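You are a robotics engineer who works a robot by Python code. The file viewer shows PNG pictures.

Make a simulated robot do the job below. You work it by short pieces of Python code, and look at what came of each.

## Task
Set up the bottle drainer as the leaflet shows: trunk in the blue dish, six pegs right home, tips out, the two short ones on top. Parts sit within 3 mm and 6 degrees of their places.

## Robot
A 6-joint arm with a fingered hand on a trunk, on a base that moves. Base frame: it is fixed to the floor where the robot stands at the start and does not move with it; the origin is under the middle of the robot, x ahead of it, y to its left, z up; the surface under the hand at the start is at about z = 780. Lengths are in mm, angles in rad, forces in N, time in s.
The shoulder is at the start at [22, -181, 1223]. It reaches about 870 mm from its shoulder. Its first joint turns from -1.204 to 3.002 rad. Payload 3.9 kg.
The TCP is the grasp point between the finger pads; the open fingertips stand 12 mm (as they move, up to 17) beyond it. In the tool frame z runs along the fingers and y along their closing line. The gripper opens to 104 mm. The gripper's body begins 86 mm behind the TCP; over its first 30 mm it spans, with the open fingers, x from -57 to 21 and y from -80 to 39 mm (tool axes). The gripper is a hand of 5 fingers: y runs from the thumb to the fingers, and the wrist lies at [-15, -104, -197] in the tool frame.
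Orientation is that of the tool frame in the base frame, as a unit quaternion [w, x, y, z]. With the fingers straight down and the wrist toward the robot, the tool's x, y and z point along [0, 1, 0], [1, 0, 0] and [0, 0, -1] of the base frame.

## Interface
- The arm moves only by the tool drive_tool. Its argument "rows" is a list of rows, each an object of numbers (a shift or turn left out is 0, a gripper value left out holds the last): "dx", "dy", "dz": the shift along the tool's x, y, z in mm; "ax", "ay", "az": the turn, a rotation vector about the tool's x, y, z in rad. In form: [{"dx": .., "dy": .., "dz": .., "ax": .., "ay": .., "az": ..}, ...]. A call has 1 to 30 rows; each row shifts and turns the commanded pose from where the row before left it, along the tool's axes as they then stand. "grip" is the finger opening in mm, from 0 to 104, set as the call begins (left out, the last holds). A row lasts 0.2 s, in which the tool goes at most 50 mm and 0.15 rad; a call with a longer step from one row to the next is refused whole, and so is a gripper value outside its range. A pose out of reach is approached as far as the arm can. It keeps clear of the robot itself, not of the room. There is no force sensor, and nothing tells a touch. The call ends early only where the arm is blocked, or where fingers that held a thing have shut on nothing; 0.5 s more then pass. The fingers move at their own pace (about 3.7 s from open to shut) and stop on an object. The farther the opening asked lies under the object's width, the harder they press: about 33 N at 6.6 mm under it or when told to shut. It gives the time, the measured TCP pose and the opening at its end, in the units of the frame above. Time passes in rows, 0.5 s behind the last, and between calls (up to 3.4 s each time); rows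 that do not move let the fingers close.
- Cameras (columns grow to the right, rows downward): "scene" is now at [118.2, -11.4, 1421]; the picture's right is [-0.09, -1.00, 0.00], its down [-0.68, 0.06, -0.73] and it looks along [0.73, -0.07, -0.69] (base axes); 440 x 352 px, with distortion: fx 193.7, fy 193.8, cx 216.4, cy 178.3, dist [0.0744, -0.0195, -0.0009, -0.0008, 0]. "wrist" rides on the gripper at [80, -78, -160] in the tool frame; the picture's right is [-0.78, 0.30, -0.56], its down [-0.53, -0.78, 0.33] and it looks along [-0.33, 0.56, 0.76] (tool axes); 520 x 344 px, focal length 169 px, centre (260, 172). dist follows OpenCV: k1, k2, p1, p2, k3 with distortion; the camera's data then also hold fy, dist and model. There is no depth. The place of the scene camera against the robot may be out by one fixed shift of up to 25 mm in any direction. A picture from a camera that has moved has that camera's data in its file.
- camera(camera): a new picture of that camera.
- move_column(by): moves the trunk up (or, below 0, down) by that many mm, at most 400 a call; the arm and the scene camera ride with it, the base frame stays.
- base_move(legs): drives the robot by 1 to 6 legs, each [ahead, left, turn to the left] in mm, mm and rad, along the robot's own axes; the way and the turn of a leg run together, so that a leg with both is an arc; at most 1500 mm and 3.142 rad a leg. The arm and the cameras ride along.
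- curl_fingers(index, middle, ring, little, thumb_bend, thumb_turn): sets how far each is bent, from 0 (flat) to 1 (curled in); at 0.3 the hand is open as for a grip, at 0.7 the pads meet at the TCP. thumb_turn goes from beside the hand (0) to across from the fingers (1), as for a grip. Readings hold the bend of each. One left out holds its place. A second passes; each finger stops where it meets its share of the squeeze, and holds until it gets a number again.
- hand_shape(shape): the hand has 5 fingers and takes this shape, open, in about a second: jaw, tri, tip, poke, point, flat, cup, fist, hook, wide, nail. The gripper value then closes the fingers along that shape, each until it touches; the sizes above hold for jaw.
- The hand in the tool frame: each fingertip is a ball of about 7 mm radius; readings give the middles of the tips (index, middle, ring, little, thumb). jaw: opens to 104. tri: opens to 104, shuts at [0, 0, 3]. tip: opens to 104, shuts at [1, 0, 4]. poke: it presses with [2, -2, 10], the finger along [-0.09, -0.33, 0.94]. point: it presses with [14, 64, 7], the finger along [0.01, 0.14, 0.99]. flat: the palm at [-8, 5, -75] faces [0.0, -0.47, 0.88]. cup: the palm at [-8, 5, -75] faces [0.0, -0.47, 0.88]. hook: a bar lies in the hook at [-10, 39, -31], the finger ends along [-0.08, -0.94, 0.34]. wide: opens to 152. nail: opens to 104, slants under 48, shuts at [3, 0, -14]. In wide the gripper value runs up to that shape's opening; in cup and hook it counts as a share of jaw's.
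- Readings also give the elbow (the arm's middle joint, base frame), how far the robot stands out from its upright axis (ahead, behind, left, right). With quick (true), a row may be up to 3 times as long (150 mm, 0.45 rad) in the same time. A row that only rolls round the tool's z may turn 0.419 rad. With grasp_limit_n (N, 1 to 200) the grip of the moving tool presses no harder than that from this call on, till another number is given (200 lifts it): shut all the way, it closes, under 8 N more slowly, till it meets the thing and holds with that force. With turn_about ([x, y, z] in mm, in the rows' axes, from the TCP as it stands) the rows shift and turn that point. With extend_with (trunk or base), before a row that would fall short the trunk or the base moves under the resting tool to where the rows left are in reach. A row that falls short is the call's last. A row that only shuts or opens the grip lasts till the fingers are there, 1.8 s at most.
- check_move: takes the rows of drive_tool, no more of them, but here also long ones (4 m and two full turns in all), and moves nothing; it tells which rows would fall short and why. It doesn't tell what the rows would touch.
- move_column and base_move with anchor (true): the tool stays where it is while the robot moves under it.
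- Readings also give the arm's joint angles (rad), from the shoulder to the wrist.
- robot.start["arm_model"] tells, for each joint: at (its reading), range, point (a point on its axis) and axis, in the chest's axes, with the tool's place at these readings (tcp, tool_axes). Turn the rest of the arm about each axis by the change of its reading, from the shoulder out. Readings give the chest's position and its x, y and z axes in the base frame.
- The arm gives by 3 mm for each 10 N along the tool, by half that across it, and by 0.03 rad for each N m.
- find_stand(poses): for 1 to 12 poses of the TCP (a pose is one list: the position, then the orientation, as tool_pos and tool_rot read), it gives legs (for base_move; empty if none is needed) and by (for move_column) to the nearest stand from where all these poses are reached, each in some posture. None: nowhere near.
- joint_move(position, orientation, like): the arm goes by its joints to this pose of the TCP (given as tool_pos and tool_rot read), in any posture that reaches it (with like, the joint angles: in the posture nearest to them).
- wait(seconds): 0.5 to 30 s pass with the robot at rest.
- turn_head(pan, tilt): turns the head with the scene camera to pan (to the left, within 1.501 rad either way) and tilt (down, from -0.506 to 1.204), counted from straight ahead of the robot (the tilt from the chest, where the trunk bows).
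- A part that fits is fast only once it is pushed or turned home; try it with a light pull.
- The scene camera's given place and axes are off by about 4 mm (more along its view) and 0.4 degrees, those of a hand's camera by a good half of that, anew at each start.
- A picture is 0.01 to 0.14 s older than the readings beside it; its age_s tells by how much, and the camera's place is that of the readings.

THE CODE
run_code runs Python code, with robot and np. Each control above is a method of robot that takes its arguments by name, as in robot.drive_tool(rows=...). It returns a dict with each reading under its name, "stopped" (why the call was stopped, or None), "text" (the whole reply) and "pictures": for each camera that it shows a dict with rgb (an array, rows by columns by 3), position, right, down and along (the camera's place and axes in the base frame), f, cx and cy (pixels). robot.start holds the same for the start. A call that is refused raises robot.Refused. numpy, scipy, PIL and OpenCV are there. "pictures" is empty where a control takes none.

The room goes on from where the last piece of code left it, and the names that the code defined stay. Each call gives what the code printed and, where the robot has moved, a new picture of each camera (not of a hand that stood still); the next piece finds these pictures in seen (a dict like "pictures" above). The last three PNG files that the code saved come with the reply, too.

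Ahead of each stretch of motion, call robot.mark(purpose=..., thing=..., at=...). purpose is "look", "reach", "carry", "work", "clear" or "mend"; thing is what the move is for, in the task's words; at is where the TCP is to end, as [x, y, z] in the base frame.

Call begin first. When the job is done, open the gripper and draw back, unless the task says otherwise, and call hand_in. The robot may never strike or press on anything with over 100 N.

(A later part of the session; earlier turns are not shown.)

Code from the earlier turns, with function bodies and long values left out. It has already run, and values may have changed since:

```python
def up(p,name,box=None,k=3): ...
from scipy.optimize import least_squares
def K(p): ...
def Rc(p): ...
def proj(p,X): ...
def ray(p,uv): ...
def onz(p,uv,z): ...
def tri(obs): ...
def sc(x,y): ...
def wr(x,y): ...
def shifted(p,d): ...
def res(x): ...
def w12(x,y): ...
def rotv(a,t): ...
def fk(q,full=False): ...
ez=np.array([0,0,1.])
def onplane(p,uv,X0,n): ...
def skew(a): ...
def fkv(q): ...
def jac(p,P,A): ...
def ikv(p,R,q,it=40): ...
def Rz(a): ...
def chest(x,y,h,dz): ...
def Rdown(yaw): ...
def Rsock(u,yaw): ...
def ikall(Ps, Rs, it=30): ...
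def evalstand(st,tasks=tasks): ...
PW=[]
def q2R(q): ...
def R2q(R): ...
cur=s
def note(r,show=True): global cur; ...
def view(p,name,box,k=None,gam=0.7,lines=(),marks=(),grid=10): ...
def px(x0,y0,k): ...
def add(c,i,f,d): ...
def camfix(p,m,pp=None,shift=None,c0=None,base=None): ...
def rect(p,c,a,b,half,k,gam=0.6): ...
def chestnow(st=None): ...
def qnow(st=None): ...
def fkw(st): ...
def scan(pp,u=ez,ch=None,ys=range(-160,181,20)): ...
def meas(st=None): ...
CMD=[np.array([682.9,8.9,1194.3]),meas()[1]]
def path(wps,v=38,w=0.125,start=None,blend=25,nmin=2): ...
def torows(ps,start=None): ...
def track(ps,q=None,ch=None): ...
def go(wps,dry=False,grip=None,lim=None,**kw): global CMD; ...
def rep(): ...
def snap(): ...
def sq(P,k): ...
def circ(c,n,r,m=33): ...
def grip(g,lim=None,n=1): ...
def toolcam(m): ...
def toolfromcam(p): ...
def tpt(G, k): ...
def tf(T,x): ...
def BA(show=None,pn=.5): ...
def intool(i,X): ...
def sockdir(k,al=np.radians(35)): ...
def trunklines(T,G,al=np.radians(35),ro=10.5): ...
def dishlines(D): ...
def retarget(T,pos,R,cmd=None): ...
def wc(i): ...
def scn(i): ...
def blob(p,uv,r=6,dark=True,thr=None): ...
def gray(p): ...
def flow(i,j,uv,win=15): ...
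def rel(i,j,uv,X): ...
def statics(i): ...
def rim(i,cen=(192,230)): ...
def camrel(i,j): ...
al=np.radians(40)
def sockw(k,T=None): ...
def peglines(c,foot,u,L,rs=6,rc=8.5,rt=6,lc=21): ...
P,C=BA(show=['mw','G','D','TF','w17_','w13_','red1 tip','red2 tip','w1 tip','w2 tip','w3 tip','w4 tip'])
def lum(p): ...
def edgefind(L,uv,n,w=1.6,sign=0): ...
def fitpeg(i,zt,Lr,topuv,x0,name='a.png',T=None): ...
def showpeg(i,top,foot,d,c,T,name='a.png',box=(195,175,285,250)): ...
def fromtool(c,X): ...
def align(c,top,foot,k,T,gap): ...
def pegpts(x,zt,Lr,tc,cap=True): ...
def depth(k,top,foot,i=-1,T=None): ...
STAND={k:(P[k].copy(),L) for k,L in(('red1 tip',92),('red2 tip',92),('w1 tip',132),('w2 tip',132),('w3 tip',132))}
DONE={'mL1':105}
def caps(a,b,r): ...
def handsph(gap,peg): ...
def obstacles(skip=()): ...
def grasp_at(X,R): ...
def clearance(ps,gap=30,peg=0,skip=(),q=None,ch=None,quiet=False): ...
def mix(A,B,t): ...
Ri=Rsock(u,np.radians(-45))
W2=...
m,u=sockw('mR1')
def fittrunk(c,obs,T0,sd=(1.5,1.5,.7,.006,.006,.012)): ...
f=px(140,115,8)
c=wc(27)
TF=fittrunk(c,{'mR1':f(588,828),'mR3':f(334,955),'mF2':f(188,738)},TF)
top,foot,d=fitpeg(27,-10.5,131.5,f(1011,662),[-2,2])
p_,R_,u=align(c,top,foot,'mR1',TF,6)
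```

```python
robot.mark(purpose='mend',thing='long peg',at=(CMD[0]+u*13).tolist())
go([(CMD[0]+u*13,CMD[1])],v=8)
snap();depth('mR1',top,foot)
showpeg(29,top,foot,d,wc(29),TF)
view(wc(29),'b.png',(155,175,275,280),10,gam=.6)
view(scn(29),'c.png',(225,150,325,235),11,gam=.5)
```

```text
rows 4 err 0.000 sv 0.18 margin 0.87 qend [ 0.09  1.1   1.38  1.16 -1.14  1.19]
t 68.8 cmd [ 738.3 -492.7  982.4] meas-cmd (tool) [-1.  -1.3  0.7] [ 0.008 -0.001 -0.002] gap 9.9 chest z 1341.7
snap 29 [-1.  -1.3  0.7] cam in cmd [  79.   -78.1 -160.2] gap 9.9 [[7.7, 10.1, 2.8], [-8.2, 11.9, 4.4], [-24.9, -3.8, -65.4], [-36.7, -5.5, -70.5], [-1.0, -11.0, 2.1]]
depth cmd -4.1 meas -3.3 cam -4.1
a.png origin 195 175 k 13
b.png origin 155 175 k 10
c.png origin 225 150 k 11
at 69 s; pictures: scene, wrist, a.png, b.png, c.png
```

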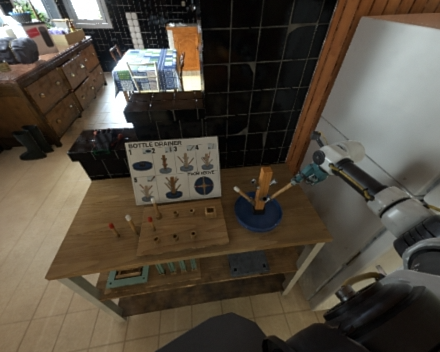

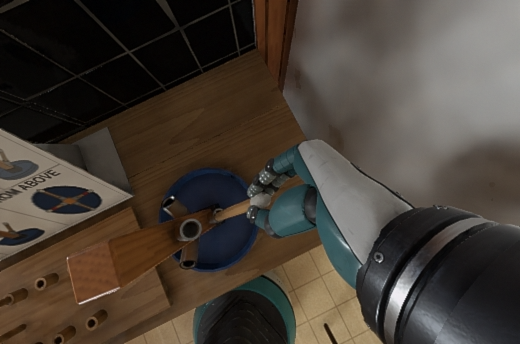

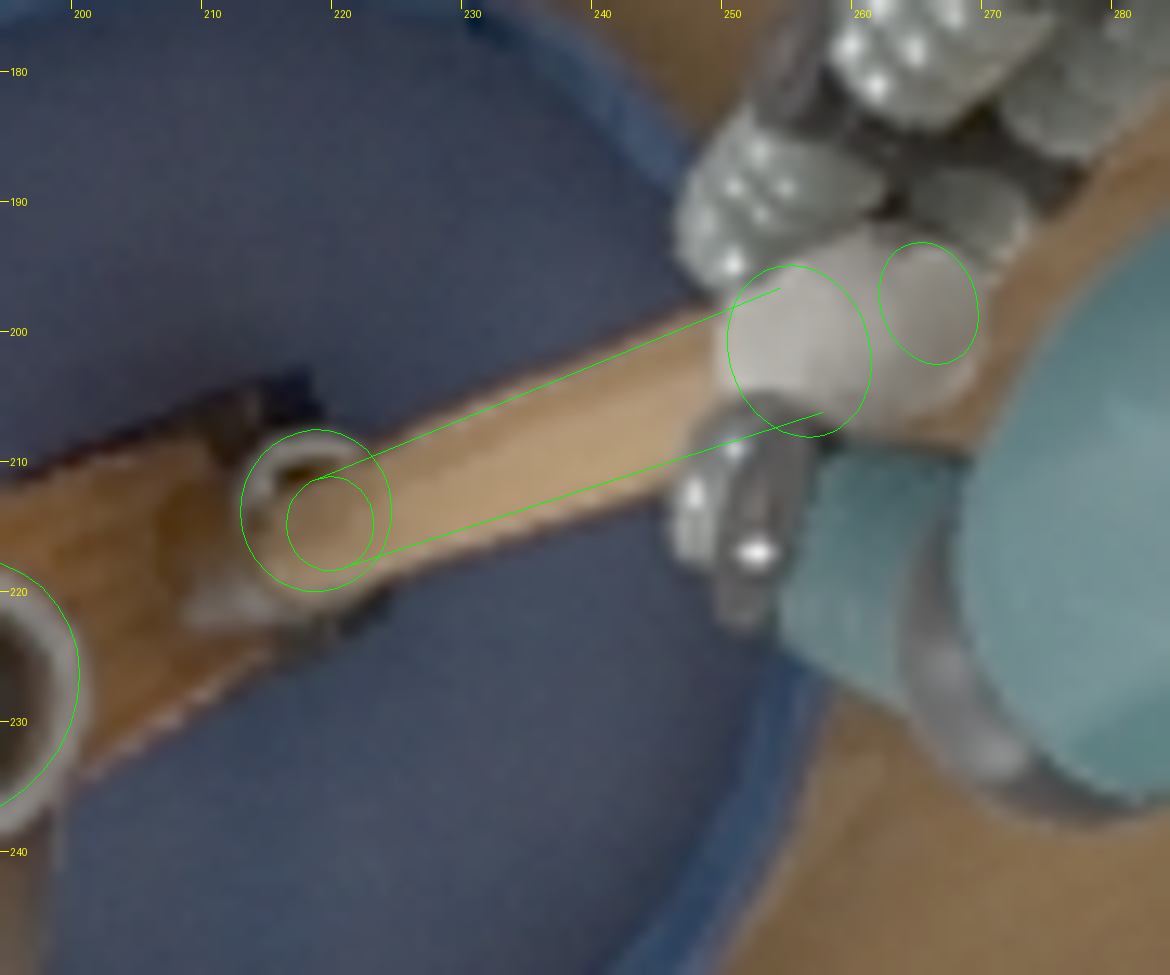

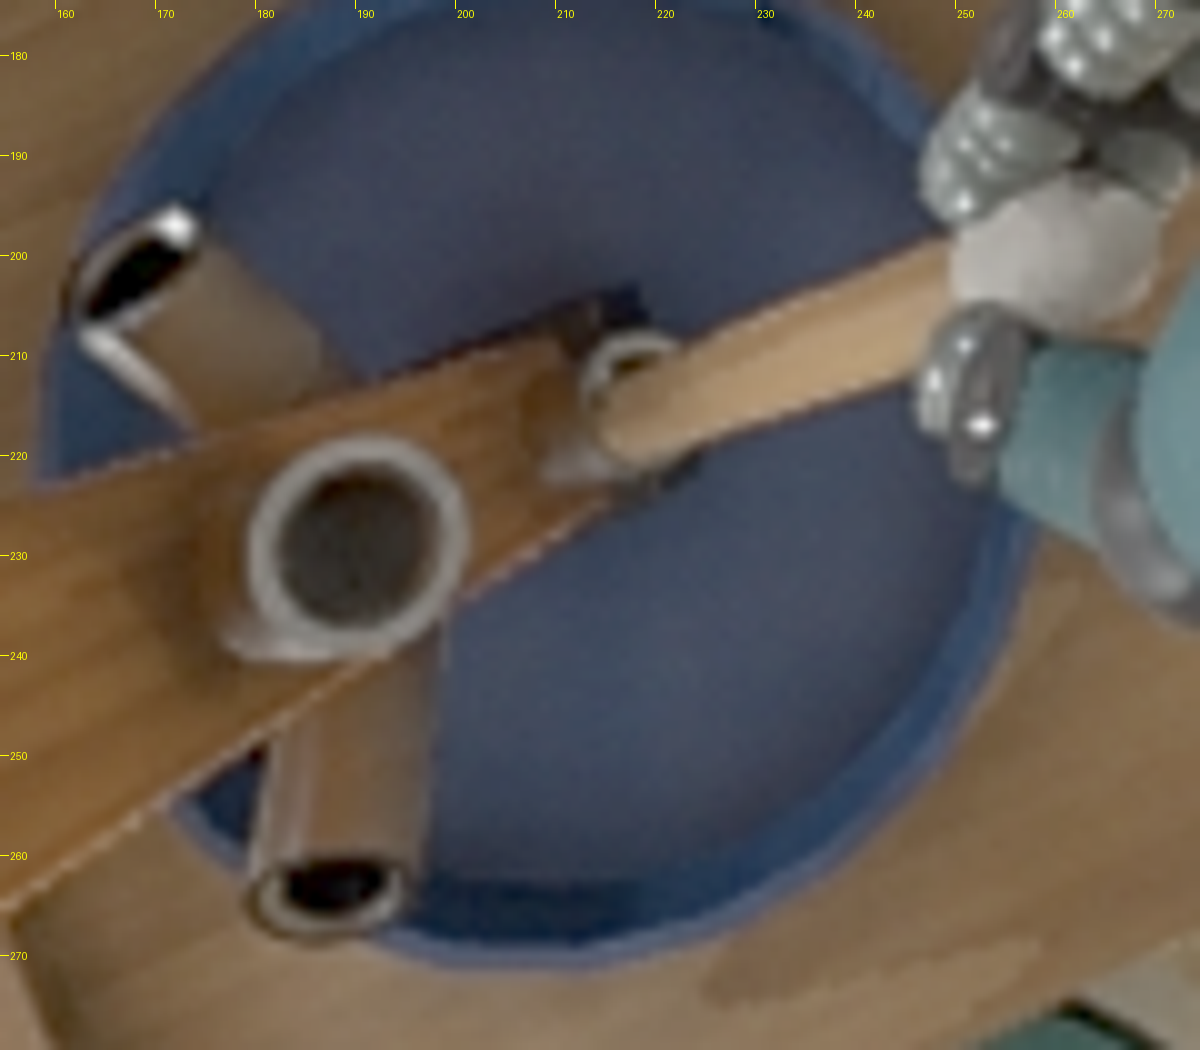

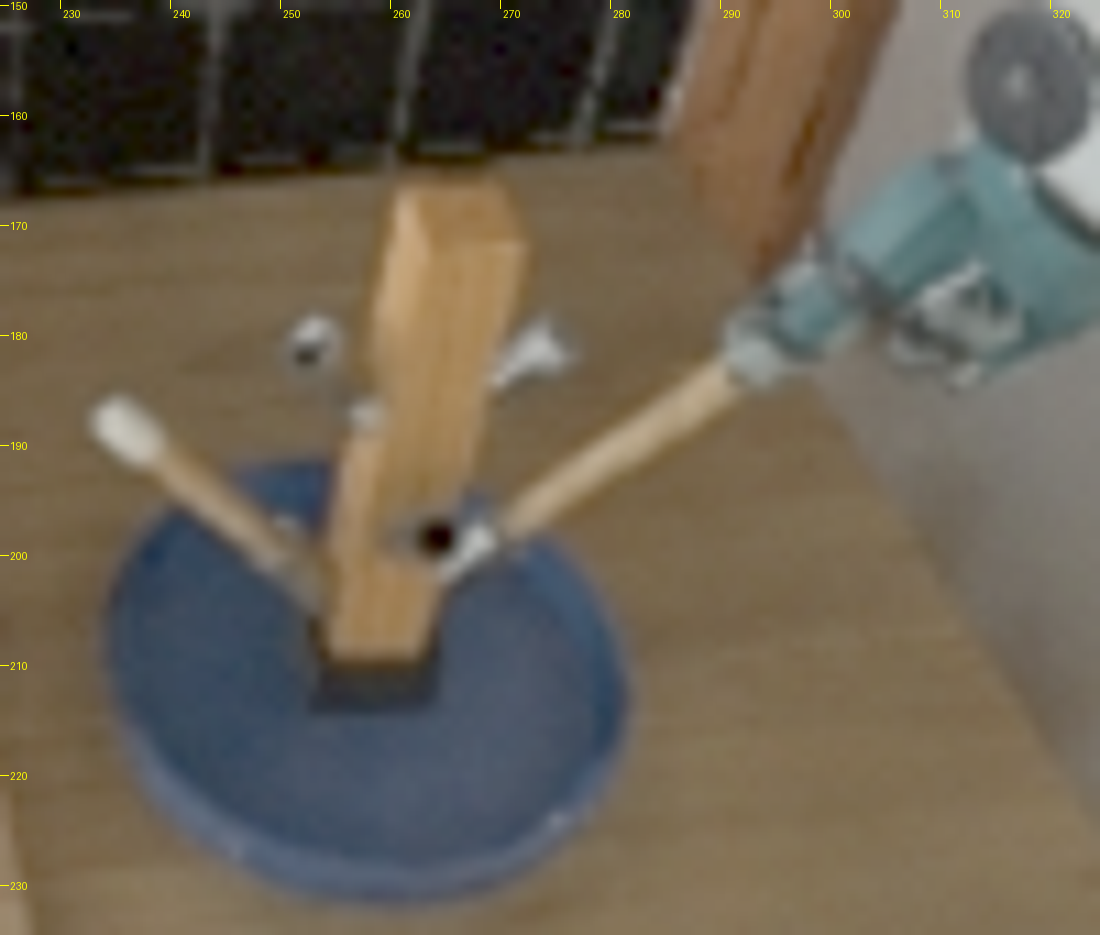

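```python
f=px(155,175,10);c=wc(29)
TF=fittrunk(c,{'mR1':f(641,398),'mR3':f(358,546),'mF2':f(133,275),'mN2':f(329,895)},TF)
tc=toolcam(P['mw']);print(onz(tc,(218.2,216.7),120.5))
top,foot,d=fitpeg(29,-11,131.5,px(195,175,13)(932,302),onz(tc,(218.2,216.7),120.5)[:2])
showpeg(29,top,foot,d,c,TF)
p_,R_,u=align(c,top,foot,'mR1',TF,4)
```

```text
trunk [ 731.041 -371.269  823.244   -0.001    0.002    0.045] {'mR1': [-0.06, 0.28], 'mR3': [-0.11, -0.0], 'mF2': [-0.14, -0.38], 'mN2': [0.35, 0.11]}
[ -0.819  -1.08  120.5  ]
peg top [ -3.5   5.2 -11. ] foot [ -0.8  -0.  120.4] r 6.29 rms 1.16 endw [1.  1.  1.  0.9 1.  1.  1.  1.  1. ]
a.png origin 195 175 k 13
gap 5.7 lateral(tool) [ 0.7 -4.  -0.1] angle 2.1
at 69 s; pictures: a.png
```

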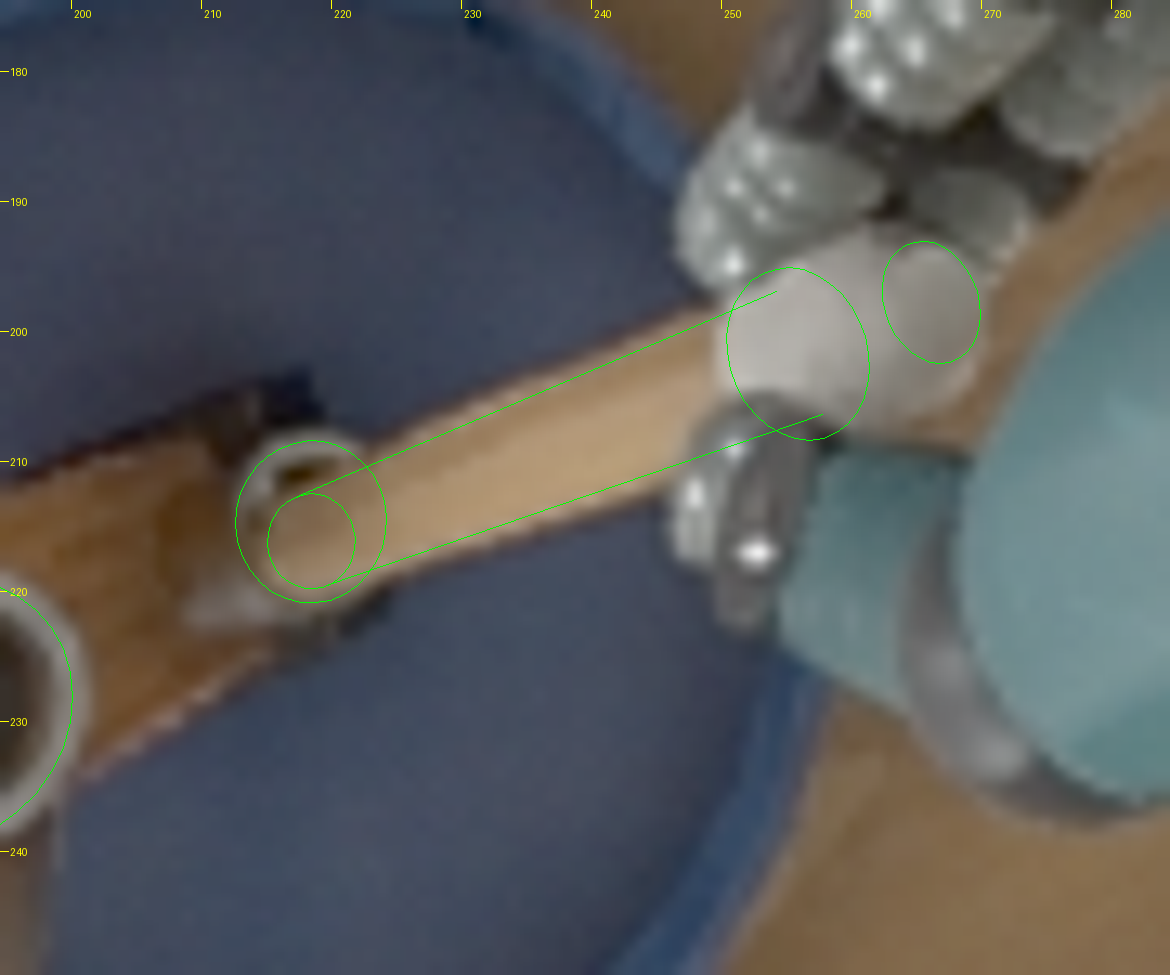

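```python
go([(p_,R_)],v=4)
snap();c=wc(30)
top,foot,d=fitpeg(30,-11,131.5,px(195,175,13)(932,302),foot[:2])
showpeg(30,top,foot,d,c,TF,box=(175,185,275,250))
align(c,top,foot,'mR1',TF,4);
```

```text
rows 2 err 0.000 sv 0.17 margin 0.89 qend [ 0.04  1.12  1.42  1.13 -1.1   1.25]
t 69.6 cmd [ 737.6 -491.6  981. ] meas-cmd (tool) [-0.6  0.2 -1.7] [ 0.007 -0.    -0.001] gap 9.8 chest z 1341.7
snap 30 [-0.6  0.2 -1.7] cam in cmd [  79.7  -77.2 -159.8] gap 9.8 [[7.7, 9.6, 3.5], [-8.2, 11.9, 4.4], [-24.9, -3.8, -65.4], [-36.7, -5.5, -70.5], [-1.0, -11.0, 2.1]]
peg top [ -3.6   5.  -11. ] foot [ -0.7  -0.4 120.4] r 6.23 rms 0.65 endw [1. 1. 1. 1. 1. 1. 1. 1. 1.]
a.png origin 175 185 k 13
gap 3.8 lateral(tool) [0.1 0.5 0. ] angle 0.1
at 70 s; pictures: scene, wrist, a.png
```

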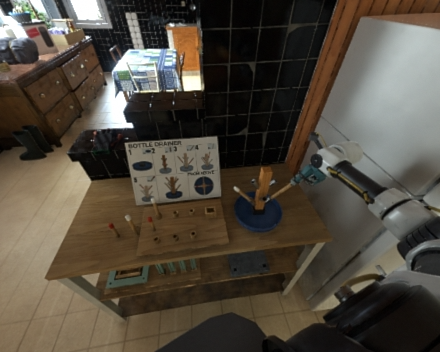

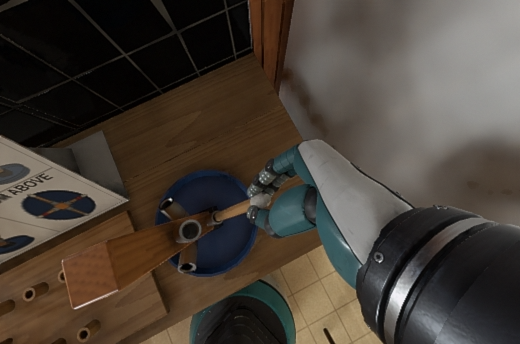

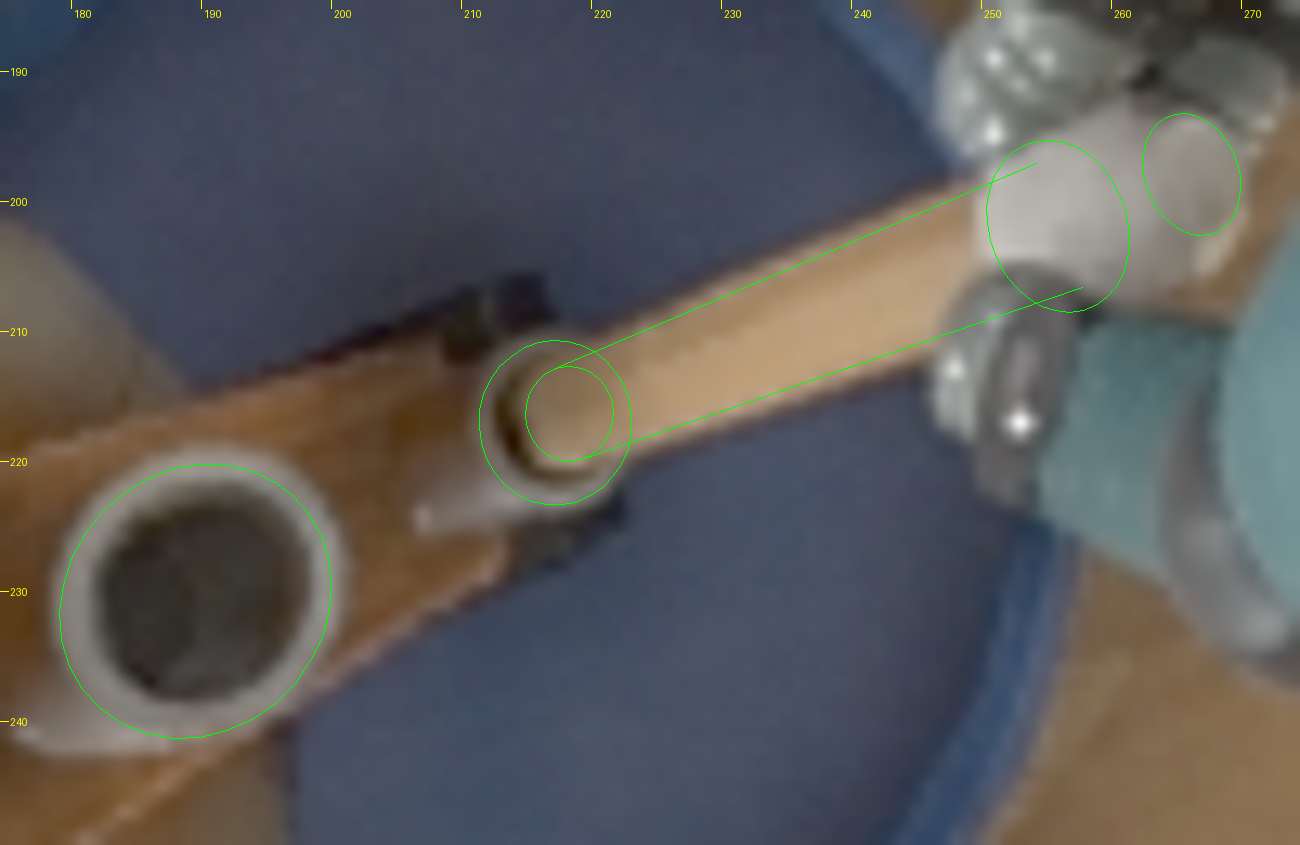

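```python
def lag(): return -(CMD[1].T@(meas()[0]-CMD[0]))[2]
robot.mark(purpose='work',thing='long peg',at=(CMD[0]-u*33).tolist())
go([(CMD[0]-u*8,CMD[1])],v=5)
if lag()<3:
    go([(CMD[0]-u*29.5,CMD[1])],v=7)
snap();depth('mR1',top,foot)
showpeg(31,top,foot,d,wc(31),TF,box=(175,185,275,250))
```

```text
rows 4 err 0.000 sv 0.18 margin 0.90 qend [ 0.05  1.09  1.42  1.1  -1.11  1.25]
t 70.8 cmd [ 737.3 -486.5  974.9] meas-cmd (tool) [-0.6 -0.  -1.1] [ 0.007 -0.    -0.001] gap 11.4 chest z 1341.7
rows 7 err 0.000 sv 0.19 margin 0.89 qend [ 0.08  1.    1.42  1.   -1.12  1.25]
t 72.6 cmd [ 736.4 -467.6  952.3] meas-cmd (tool) [-0.8  0.4 -4.8] [ 0.004 -0.003 -0.003] gap 11.8 chest z 1343.2
snap 31 [-0.8  0.4 -4.8] cam in cmd [  79.4  -77.7 -163.7] gap 11.8 [[9.5, 10.4, 3.0], [-8.8, 12.4, 2.8], [-24.9, -3.8, -65.4], [-36.7, -5.5, -70.5], [-0.3, -12.1, 1.7]]
depth cmd 33.5 meas 28.8 cam 29.6
a.png origin 175 185 k 13
at 73 s; pictures: scene, wrist, a.png
```

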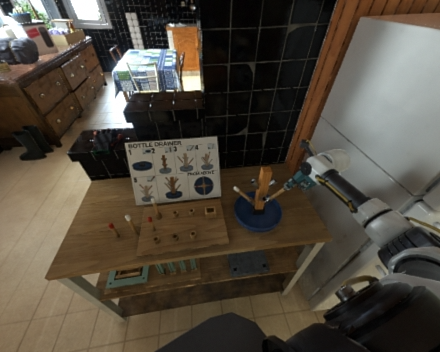

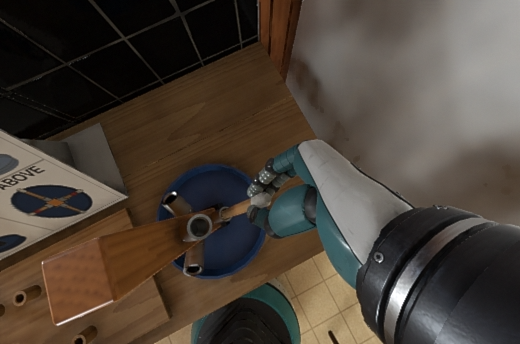

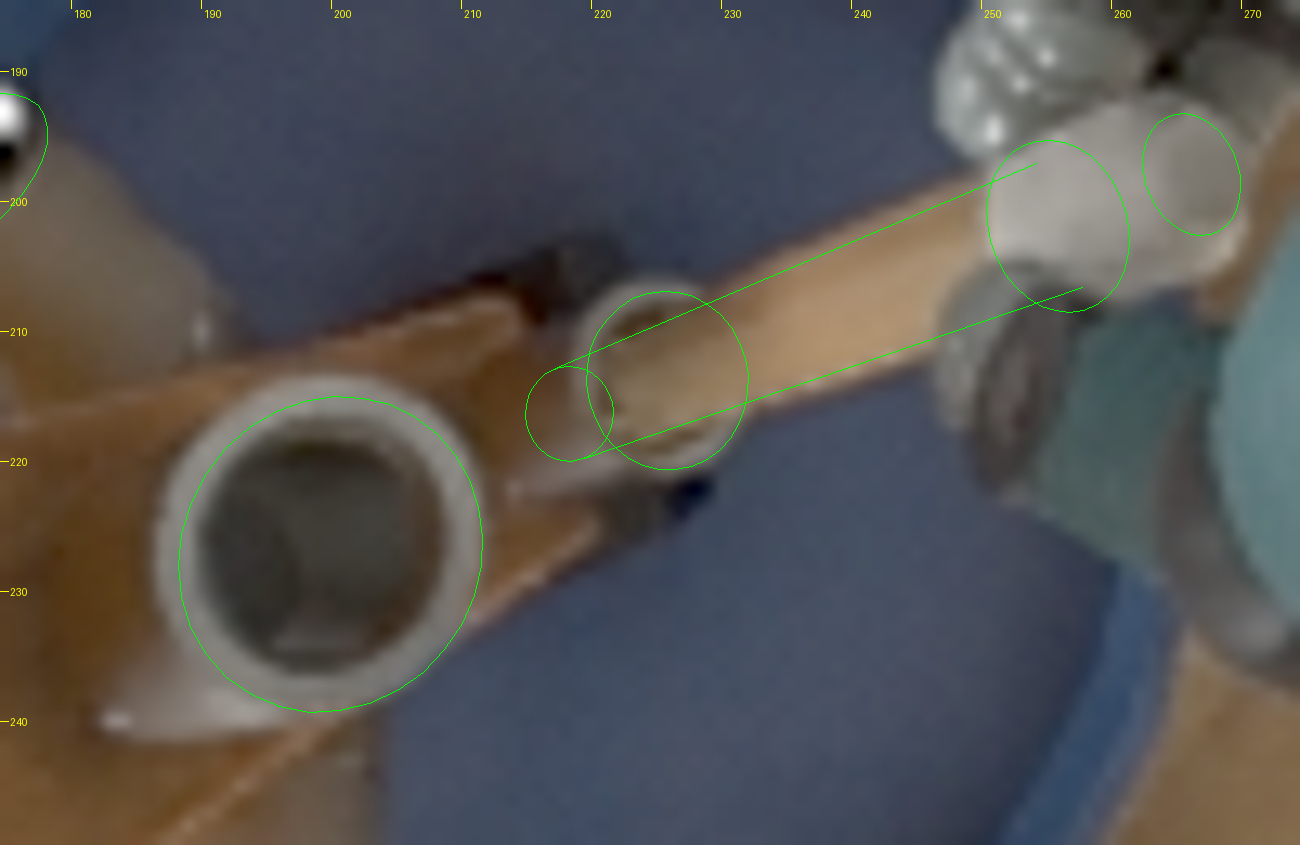

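```python
c=wc(31);f=px(175,185,13)
T_=fittrunk(c,{'mR3':f(320,543),'mR1':f(660,373)},TF)
m3,u3=sockw('mR3',T_)
view(c,'a.png',(182,208,218,244),30,gam=.5,lines=[circ(m3,u3,11.2),circ(m3,u3,8.5)]+[circ(m3-u3*t,u3,7.5) for t in(25,30,35,40)])
c=wc(30);T_=fittrunk(c,{'mR3':f(202,595),'mR1':f(556,417)},TF);m3,u3=sockw('mR3',T_)
view(c,'b.png',(172,212,208,248),30,gam=.5,lines=[circ(m3,u3,11.2),circ(m3,u3,8.5)]+[circ(m3-u3*t,u3,7.5) for t in(25,30,35,40)])
```

```text
trunk [ 731.932 -370.604  823.29    -0.002    0.001    0.047] {'mR3': [0.0, -0.02], 'mR1': [0.04, 0.07]}
a.png origin 182 208 k 30
trunk [ 731.557 -371.302  823.23    -0.      -0.       0.046] {'mR3': [-0.03, -0.04], 'mR1': [0.05, 0.08]}
b.png origin 172 212 k 30
at 73 s; pictures: a.png, b.png
```

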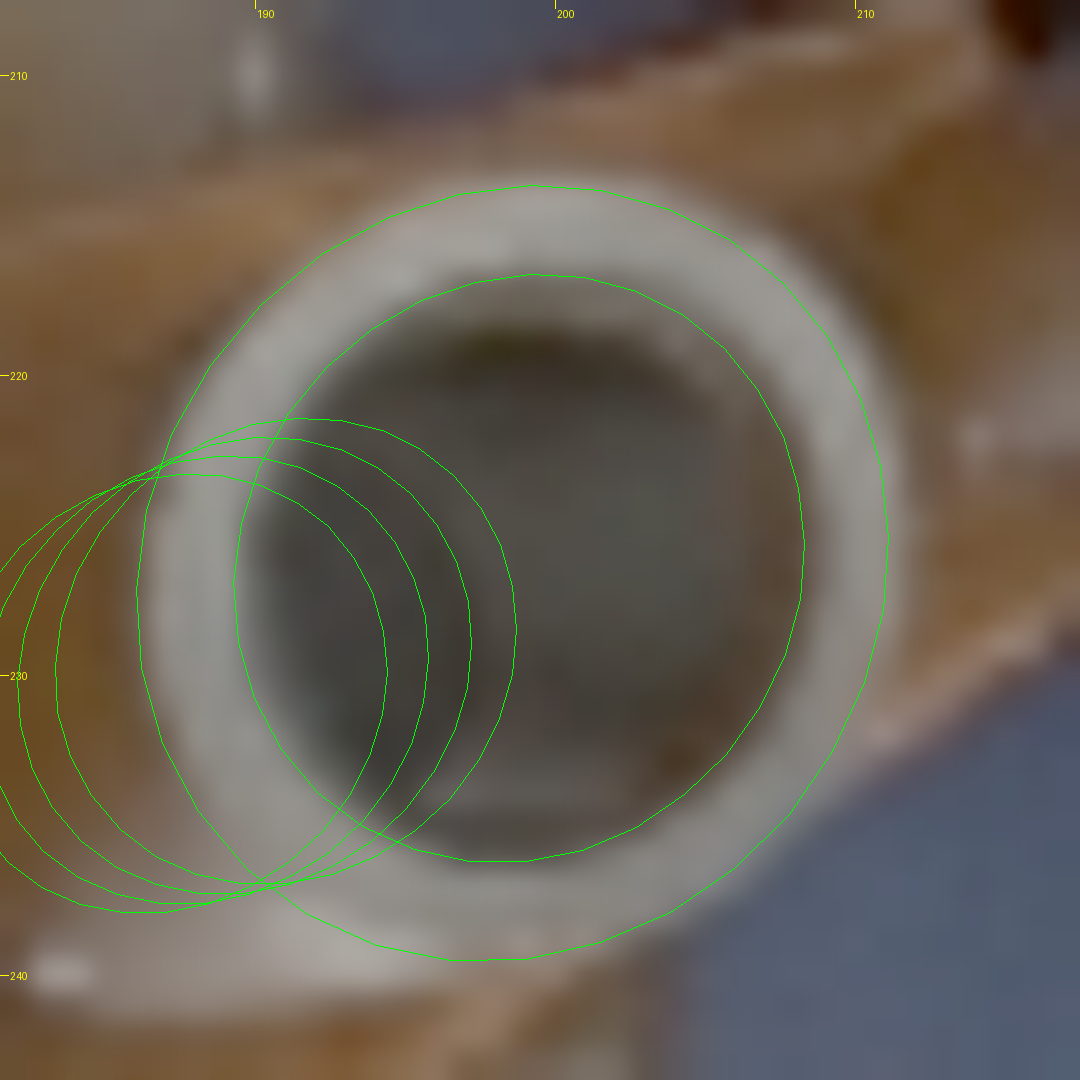

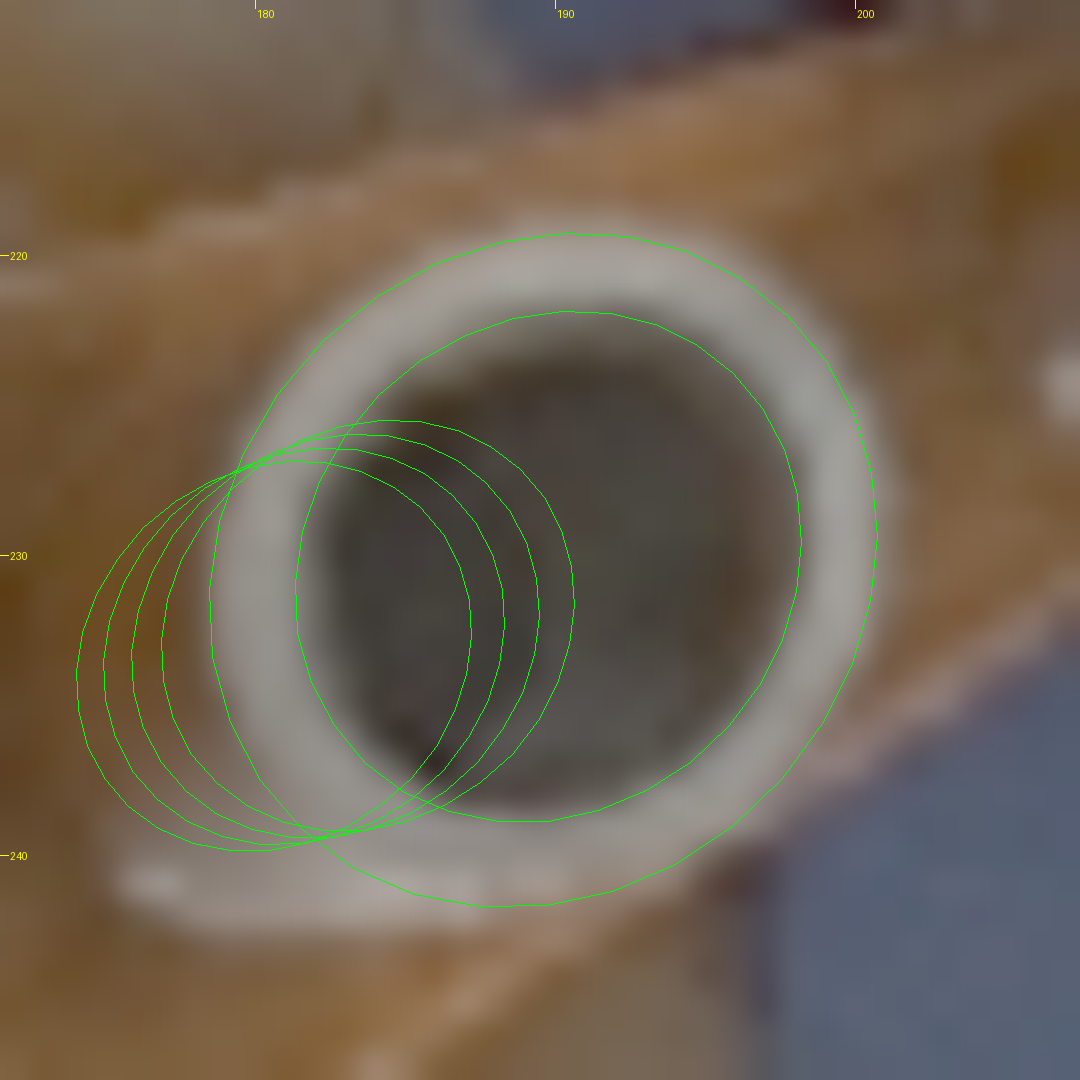

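```python
DONE['mR1']=105;TF=np.array([731.6,-371.2,823.3,0,.001,.047])
Rg=Rdown(np.radians(45));g=grasp_at(P['w2 tip'],Rg);m,u=sockw('mR1');R0=CMD[1]
W1=[(CMD[0]+u*50,R0),(np.array([765,-440,1100]),mix(R0,Rg,.25)),(np.array([755,-310,1100]),mix(R0,Rg,.5)),(g+[0,-25,85],Rg),(g+[0,0,32],Rg)]
tr=clearance(path(W1,v=40,blend=20));print(tr[::2].round(2))
mN,uN=sockw('mN2')
for yw in(-70,-55,-40):
    Ri=Rsock(uN,np.radians(yw))
    W2=[(g+[0,0,75],Rg),(np.array([660,-120,1010]),mix(Rg,Ri,.45)),(mN+uN*160,Ri),(mN+uN*135,Ri)]
    tr2=clearance(path(W2,v=38,blend=20,start=(g,Rg)),10,122,['w2 tip'],q=tr[-1,:6]);print(tr2[-1])
    clearance(path([(mN+uN*88,Ri)],start=(mN+uN*135,Ri)),30,0,['w2 tip'],q=tr2[-1,:6])
```

```text
22 rows; err 0.000 sv 0.16 margin 0.13 maxdq 0.14 [('pegmR1', (1, 0)), ('w2 tip', (15, 21)), ('mR3', (29, 0)), ('trunk', (29, 7)), ('red2 tip', (66, 21))]
[[ 0.08  1.02  1.41  1.02 -1.12  1.25  0.    0.21  0.89]
 [ 0.07  1.16  1.44  1.16 -1.12  1.2   0.    0.16  0.88]
 [ 0.26  1.12  1.5   1.1  -1.29  1.    0.    0.17  0.71]
 [ 0.42  0.98  1.57  0.97 -1.44  0.83  0.    0.21  0.56]
 [ 0.51  0.76  1.65  0.79 -1.56  0.64  0.    0.27  0.45]
 [ 0.56  0.52  1.68  0.59 -1.62  0.47  0.    0.35  0.39]
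 [ 0.59  0.28  1.64  0.38 -1.62  0.27  0.    0.42  0.39]
 [ 0.63  0.07  1.55  0.2  -1.56  0.08  0.    0.47  0.45]
 [ 0.67 -0.11  1.4   0.06 -1.45 -0.09  0.    0.45  0.3 ]
 [ 0.74 -0.24  1.18 -0.05 -1.3  -0.21  0.    0.38  0.16]
 [ 0.77 -0.27  0.94 -0.08 -1.1  -0.2   0.    0.3   0.13]]
22 rows; err 0.000 sv 0.26 margin 0.11 maxdq 0.17 [('mN2', (5, 21)), ('trunk', (25, 21)), ('pegmL1', (37, 16)), ('mL3', (44, 21)), ('mR3', (44, 21))]
[-0.199  0.277  2.186 -0.695 -1.541  1.877  0.     0.301  0.328]
3 rows; err 0.000 sv 0.32 margin 0.36 maxdq 0.09 [('trunk', (56, 2)), ('mN2', (71, 2)), ('mR3', (73, 2)), ('mL3', (84, 2)), ('pegmR1', (119, 2))]
20 rows; err 0.000 sv 0.25 margin 0.12 maxdq 0.19 [('mN2', (5, 19)), ('trunk', (25, 19)), ('pegmL1', (37, 14)), ('mL3', (44, 19)), ('mR3', (44, 19))]
[-0.313  0.35   2.203 -0.711 -1.365  1.786  0.     0.28   0.311]
3 rows; err 0.000 sv 0.30 margin 0.35 maxdq 0.10 [('trunk', (52, 2)), ('mN2', (71, 2)), ('mR3', (72, 2)), ('mL3', (83, 2)), ('pegmR1', (118, 2))]
19 rows; err 0.000 sv 0.21 margin 0.12 maxdq 0.24 [('mN2', (5, 18)), ('trunk', (25, 18)), ('pegmL1', (37, 13)), ('mL3', (44, 18)), ('mR3', (44, 18))]
[-0.436  0.479  2.21  -0.715 -1.206  1.75   0.     0.235  0.304]
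3 rows; err 0.000 sv 0.26 margin 0.34 maxdq 0.10 [('trunk', (49, 2)), ('mN2', (71, 2)), ('mR3', (73, 2)), ('mL3', (79, 2)), ('pegmR1', (118, 2))]
at 73 s; pictures: none, as the robot has not moved
```

```python
robot.mark(purpose='clear',thing='long peg',at=(CMD[0]+u*50).tolist())
go([(CMD[0]+u*2.5,CMD[1])],v=8,nmin=1)
grip(34)
snap()
W1[1]=(np.array([765,-445,1110]),W1[1][1]);W1[2]=(np.array([755,-310,1105]),W1[2][1])
robot.mark(purpose='reach',thing='long peg',at=g.tolist())
go(W1,v=40,blend=20)
snap()
c=wc(33);view(c,'a.png',(200,160,300,250),10,gam=.6,lines=peglines(c,P['w2 tip']-ez*120,ez,131,7,8.5,5.5,21))
c=wc(32);view(c,'b.png',(175,175,285,250),11,gam=.6,lines=peglines(c,m,u,104,7,8.5,5.5,20)+trunklines(TF,P['G'],al)[7::3])
```

```text
rows 2 err 0.000 sv 0.22 margin 0.89 qend [ 0.08  1.    1.41  1.   -1.12  1.25]
t 73.3 cmd [ 736.5 -469.2  954.2] meas-cmd (tool) [-1.  -0.2 -2.1] [ 0.004 -0.003 -0.003] gap 11.9 chest z 1343.2
None [[7.6, 23.8, 3.6], [-9.1, 23.5, 3.9], [-25.2, -6.4, -57.0], [-36.8, -8.1, -61.8], [0.0, -25.5, 2.1]]
t 74.9 cmd [ 736.5 -469.2  954.2] meas-cmd (tool) [-1.9 -0.6 -1.4] [ 0.006 -0.002 -0.003] gap 34.4 chest z 1342.5
snap 32 [-1.9 -0.6 -1.4] cam in cmd [  79.3  -76.9 -160.2] gap 34.4 [[7.6, 23.8, 3.6], [-9.1, 23.5, 3.9], [-25.2, -6.4, -57.0], [-36.8, -8.1, -61.8], [0.0, -25.5, 2.1]]
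rows 22 err 0.000 sv 0.15 margin 0.13 qend [ 0.77 -0.27  0.92 -0.08 -1.07 -0.2 ]
t 79.7 cmd [706.5  84.9 943.2] meas-cmd (tool) [ 0.2 -0.7 -3.2] [ 0.002  0.004 -0.004] gap 34.4 chest z 1342.5
snap 33 [ 0.2 -0.7 -3.2] cam in cmd [  80.4  -78.2 -162.7] gap 34.4 [[7.6, 23.8, 3.6], [-9.1, 23.5, 3.9], [-24.9, -7.5, -55.3], [-35.2, -8.6, -61.8], [0.0, -25.5, 2.1]]
a.png origin 200 160 k 10
b.png origin 175 175 k 11
at 80 s; pictures: scene, wrist, a.png, b.png
```

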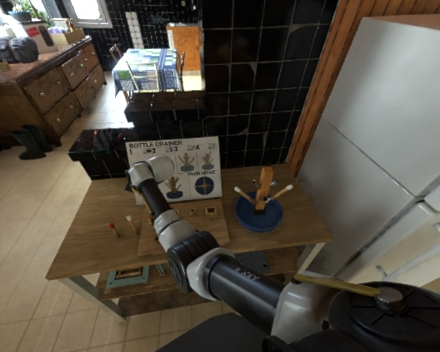

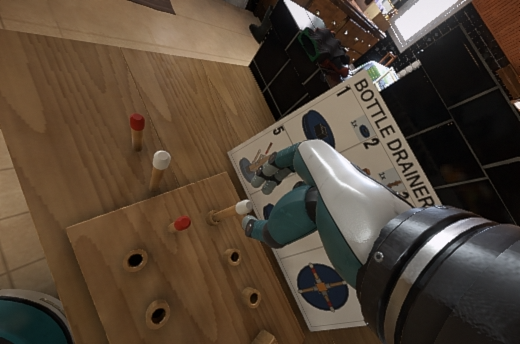

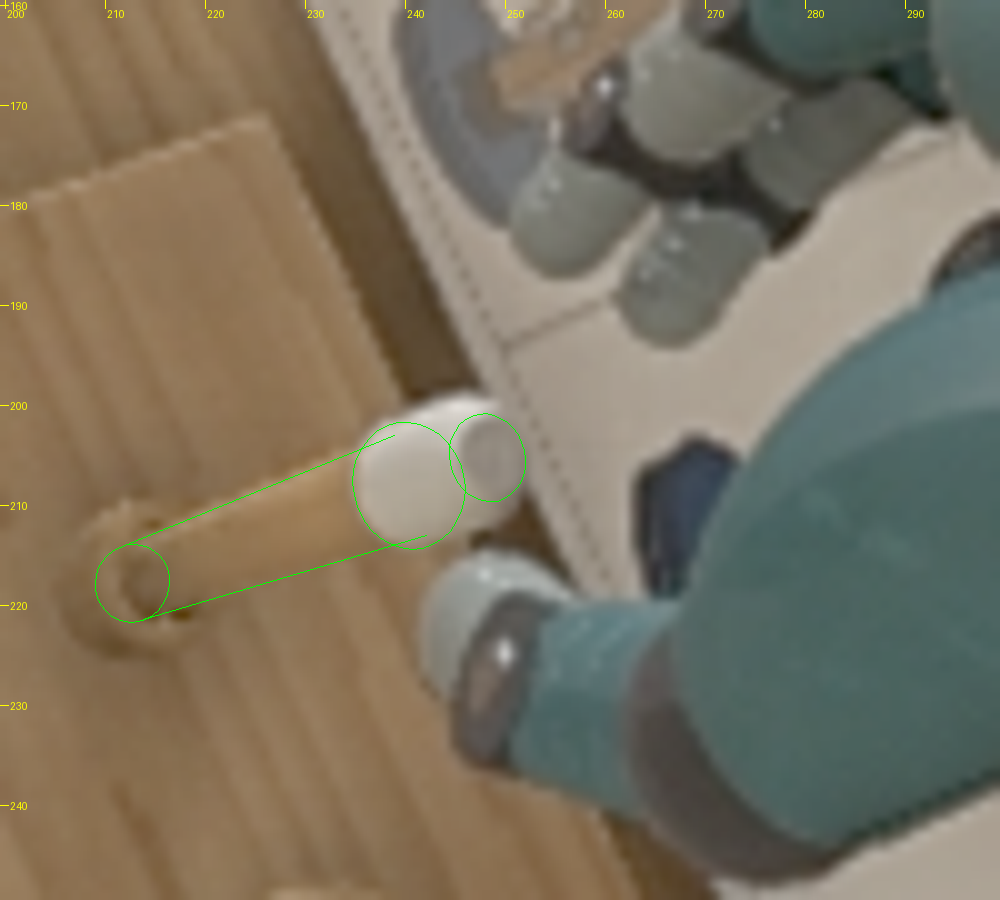

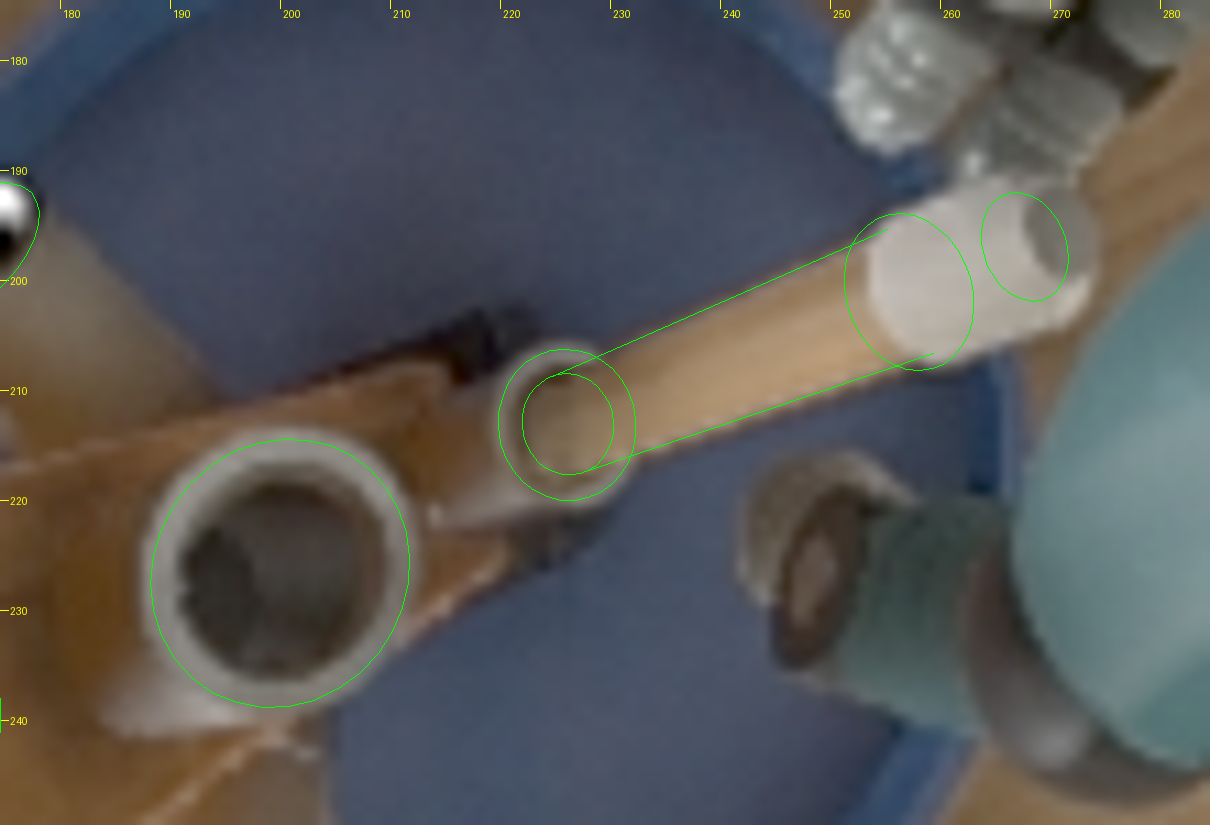

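```python
g=g-[0,0,2]
go([(g,Rg)],v=16,grip=26)
grip(7,13)
snap();print(meas(PW[-1]['st'])[0][2],toolfromcam(PW[-1])[0][2])
assert 8<cur['finger_gap']<15
del STAND['w2 tip']
m,u=sockw('mN2');Ri=Rsock(u,np.radians(-55))
robot.mark(purpose='carry',thing='long peg',at=(m+u*92).tolist())
go([(g+[0,0,80],Rg),(np.array([655,-120,1015]),mix(Rg,Ri,.45)),(m+u*160,Ri),(m+u*134,Ri)],v=36,blend=20)
snap();i=len(PW)-1
view(wc(i),'a.png',(150,130,290,270),9,gam=.6)
view(wc(i),'b.png',(150,130,290,270),9,gam=.6,lines=trunklines(TF,P['G'],al))
```

```text
rows 5 err 0.000 sv 0.25 margin 0.13 qend [ 0.77 -0.26  0.82 -0.06 -0.97 -0.2 ]
t 81.0 cmd [706.5  84.9 909.2] meas-cmd (tool) [ 1.1  0.6 -0.5] [-0.     0.004 -0.001] gap 25.7 chest z 1342.5
None [[7.9, 10.3, 4.5], [-9.4, 13.0, 3.0], [-23.3, -6.9, -61.0], [-35.8, -7.9, -67.1], [0.2, -10.7, 2.5]]
t 82.3 cmd [706.5  84.9 909.2] meas-cmd (tool) [ 1.2  0.5 -0.6] [-0.002  0.005 -0.001] gap 11.1 chest z 1342.5
snap 34 [ 1.2  0.5 -0.6] cam in cmd [  80.6  -78.9 -160.9] gap 11.1 [[7.9, 10.3, 4.5], [-9.4, 13.0, 3.0], [-23.3, -6.9, -61.0], [-35.8, -7.9, -67.1], [0.2, -10.7, 2.5]]
909.8 910.1302918589557
rows 21 err 0.000 sv 0.24 margin 0.12 qend [-0.32  0.38  2.2  -0.69 -1.37  1.81]
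t 83.8 cmd [ 600.6 -377.4 1040.2] meas-cmd (tool) [ 289.2 -341.8  118.4] [ 0.761 -0.094 -1.622] gap 10.1 chest z 1342.5
snap 35 [ 289.2 -341.8  118.4] cam in cmd [ 305.3 -342.6  -76.1] gap 10.1 [[10.4, 7.9, 2.8], [-9.4, 13.0, 3.0], [-25.2, -4.1, -65.6], [-37.0, -5.1, -70.8], [0.2, -10.7, 2.5]]
a.png origin 150 130 k 9
b.png origin 150 130 k 9
at 84 s; pictures: scene, wrist, a.png, b.png
```

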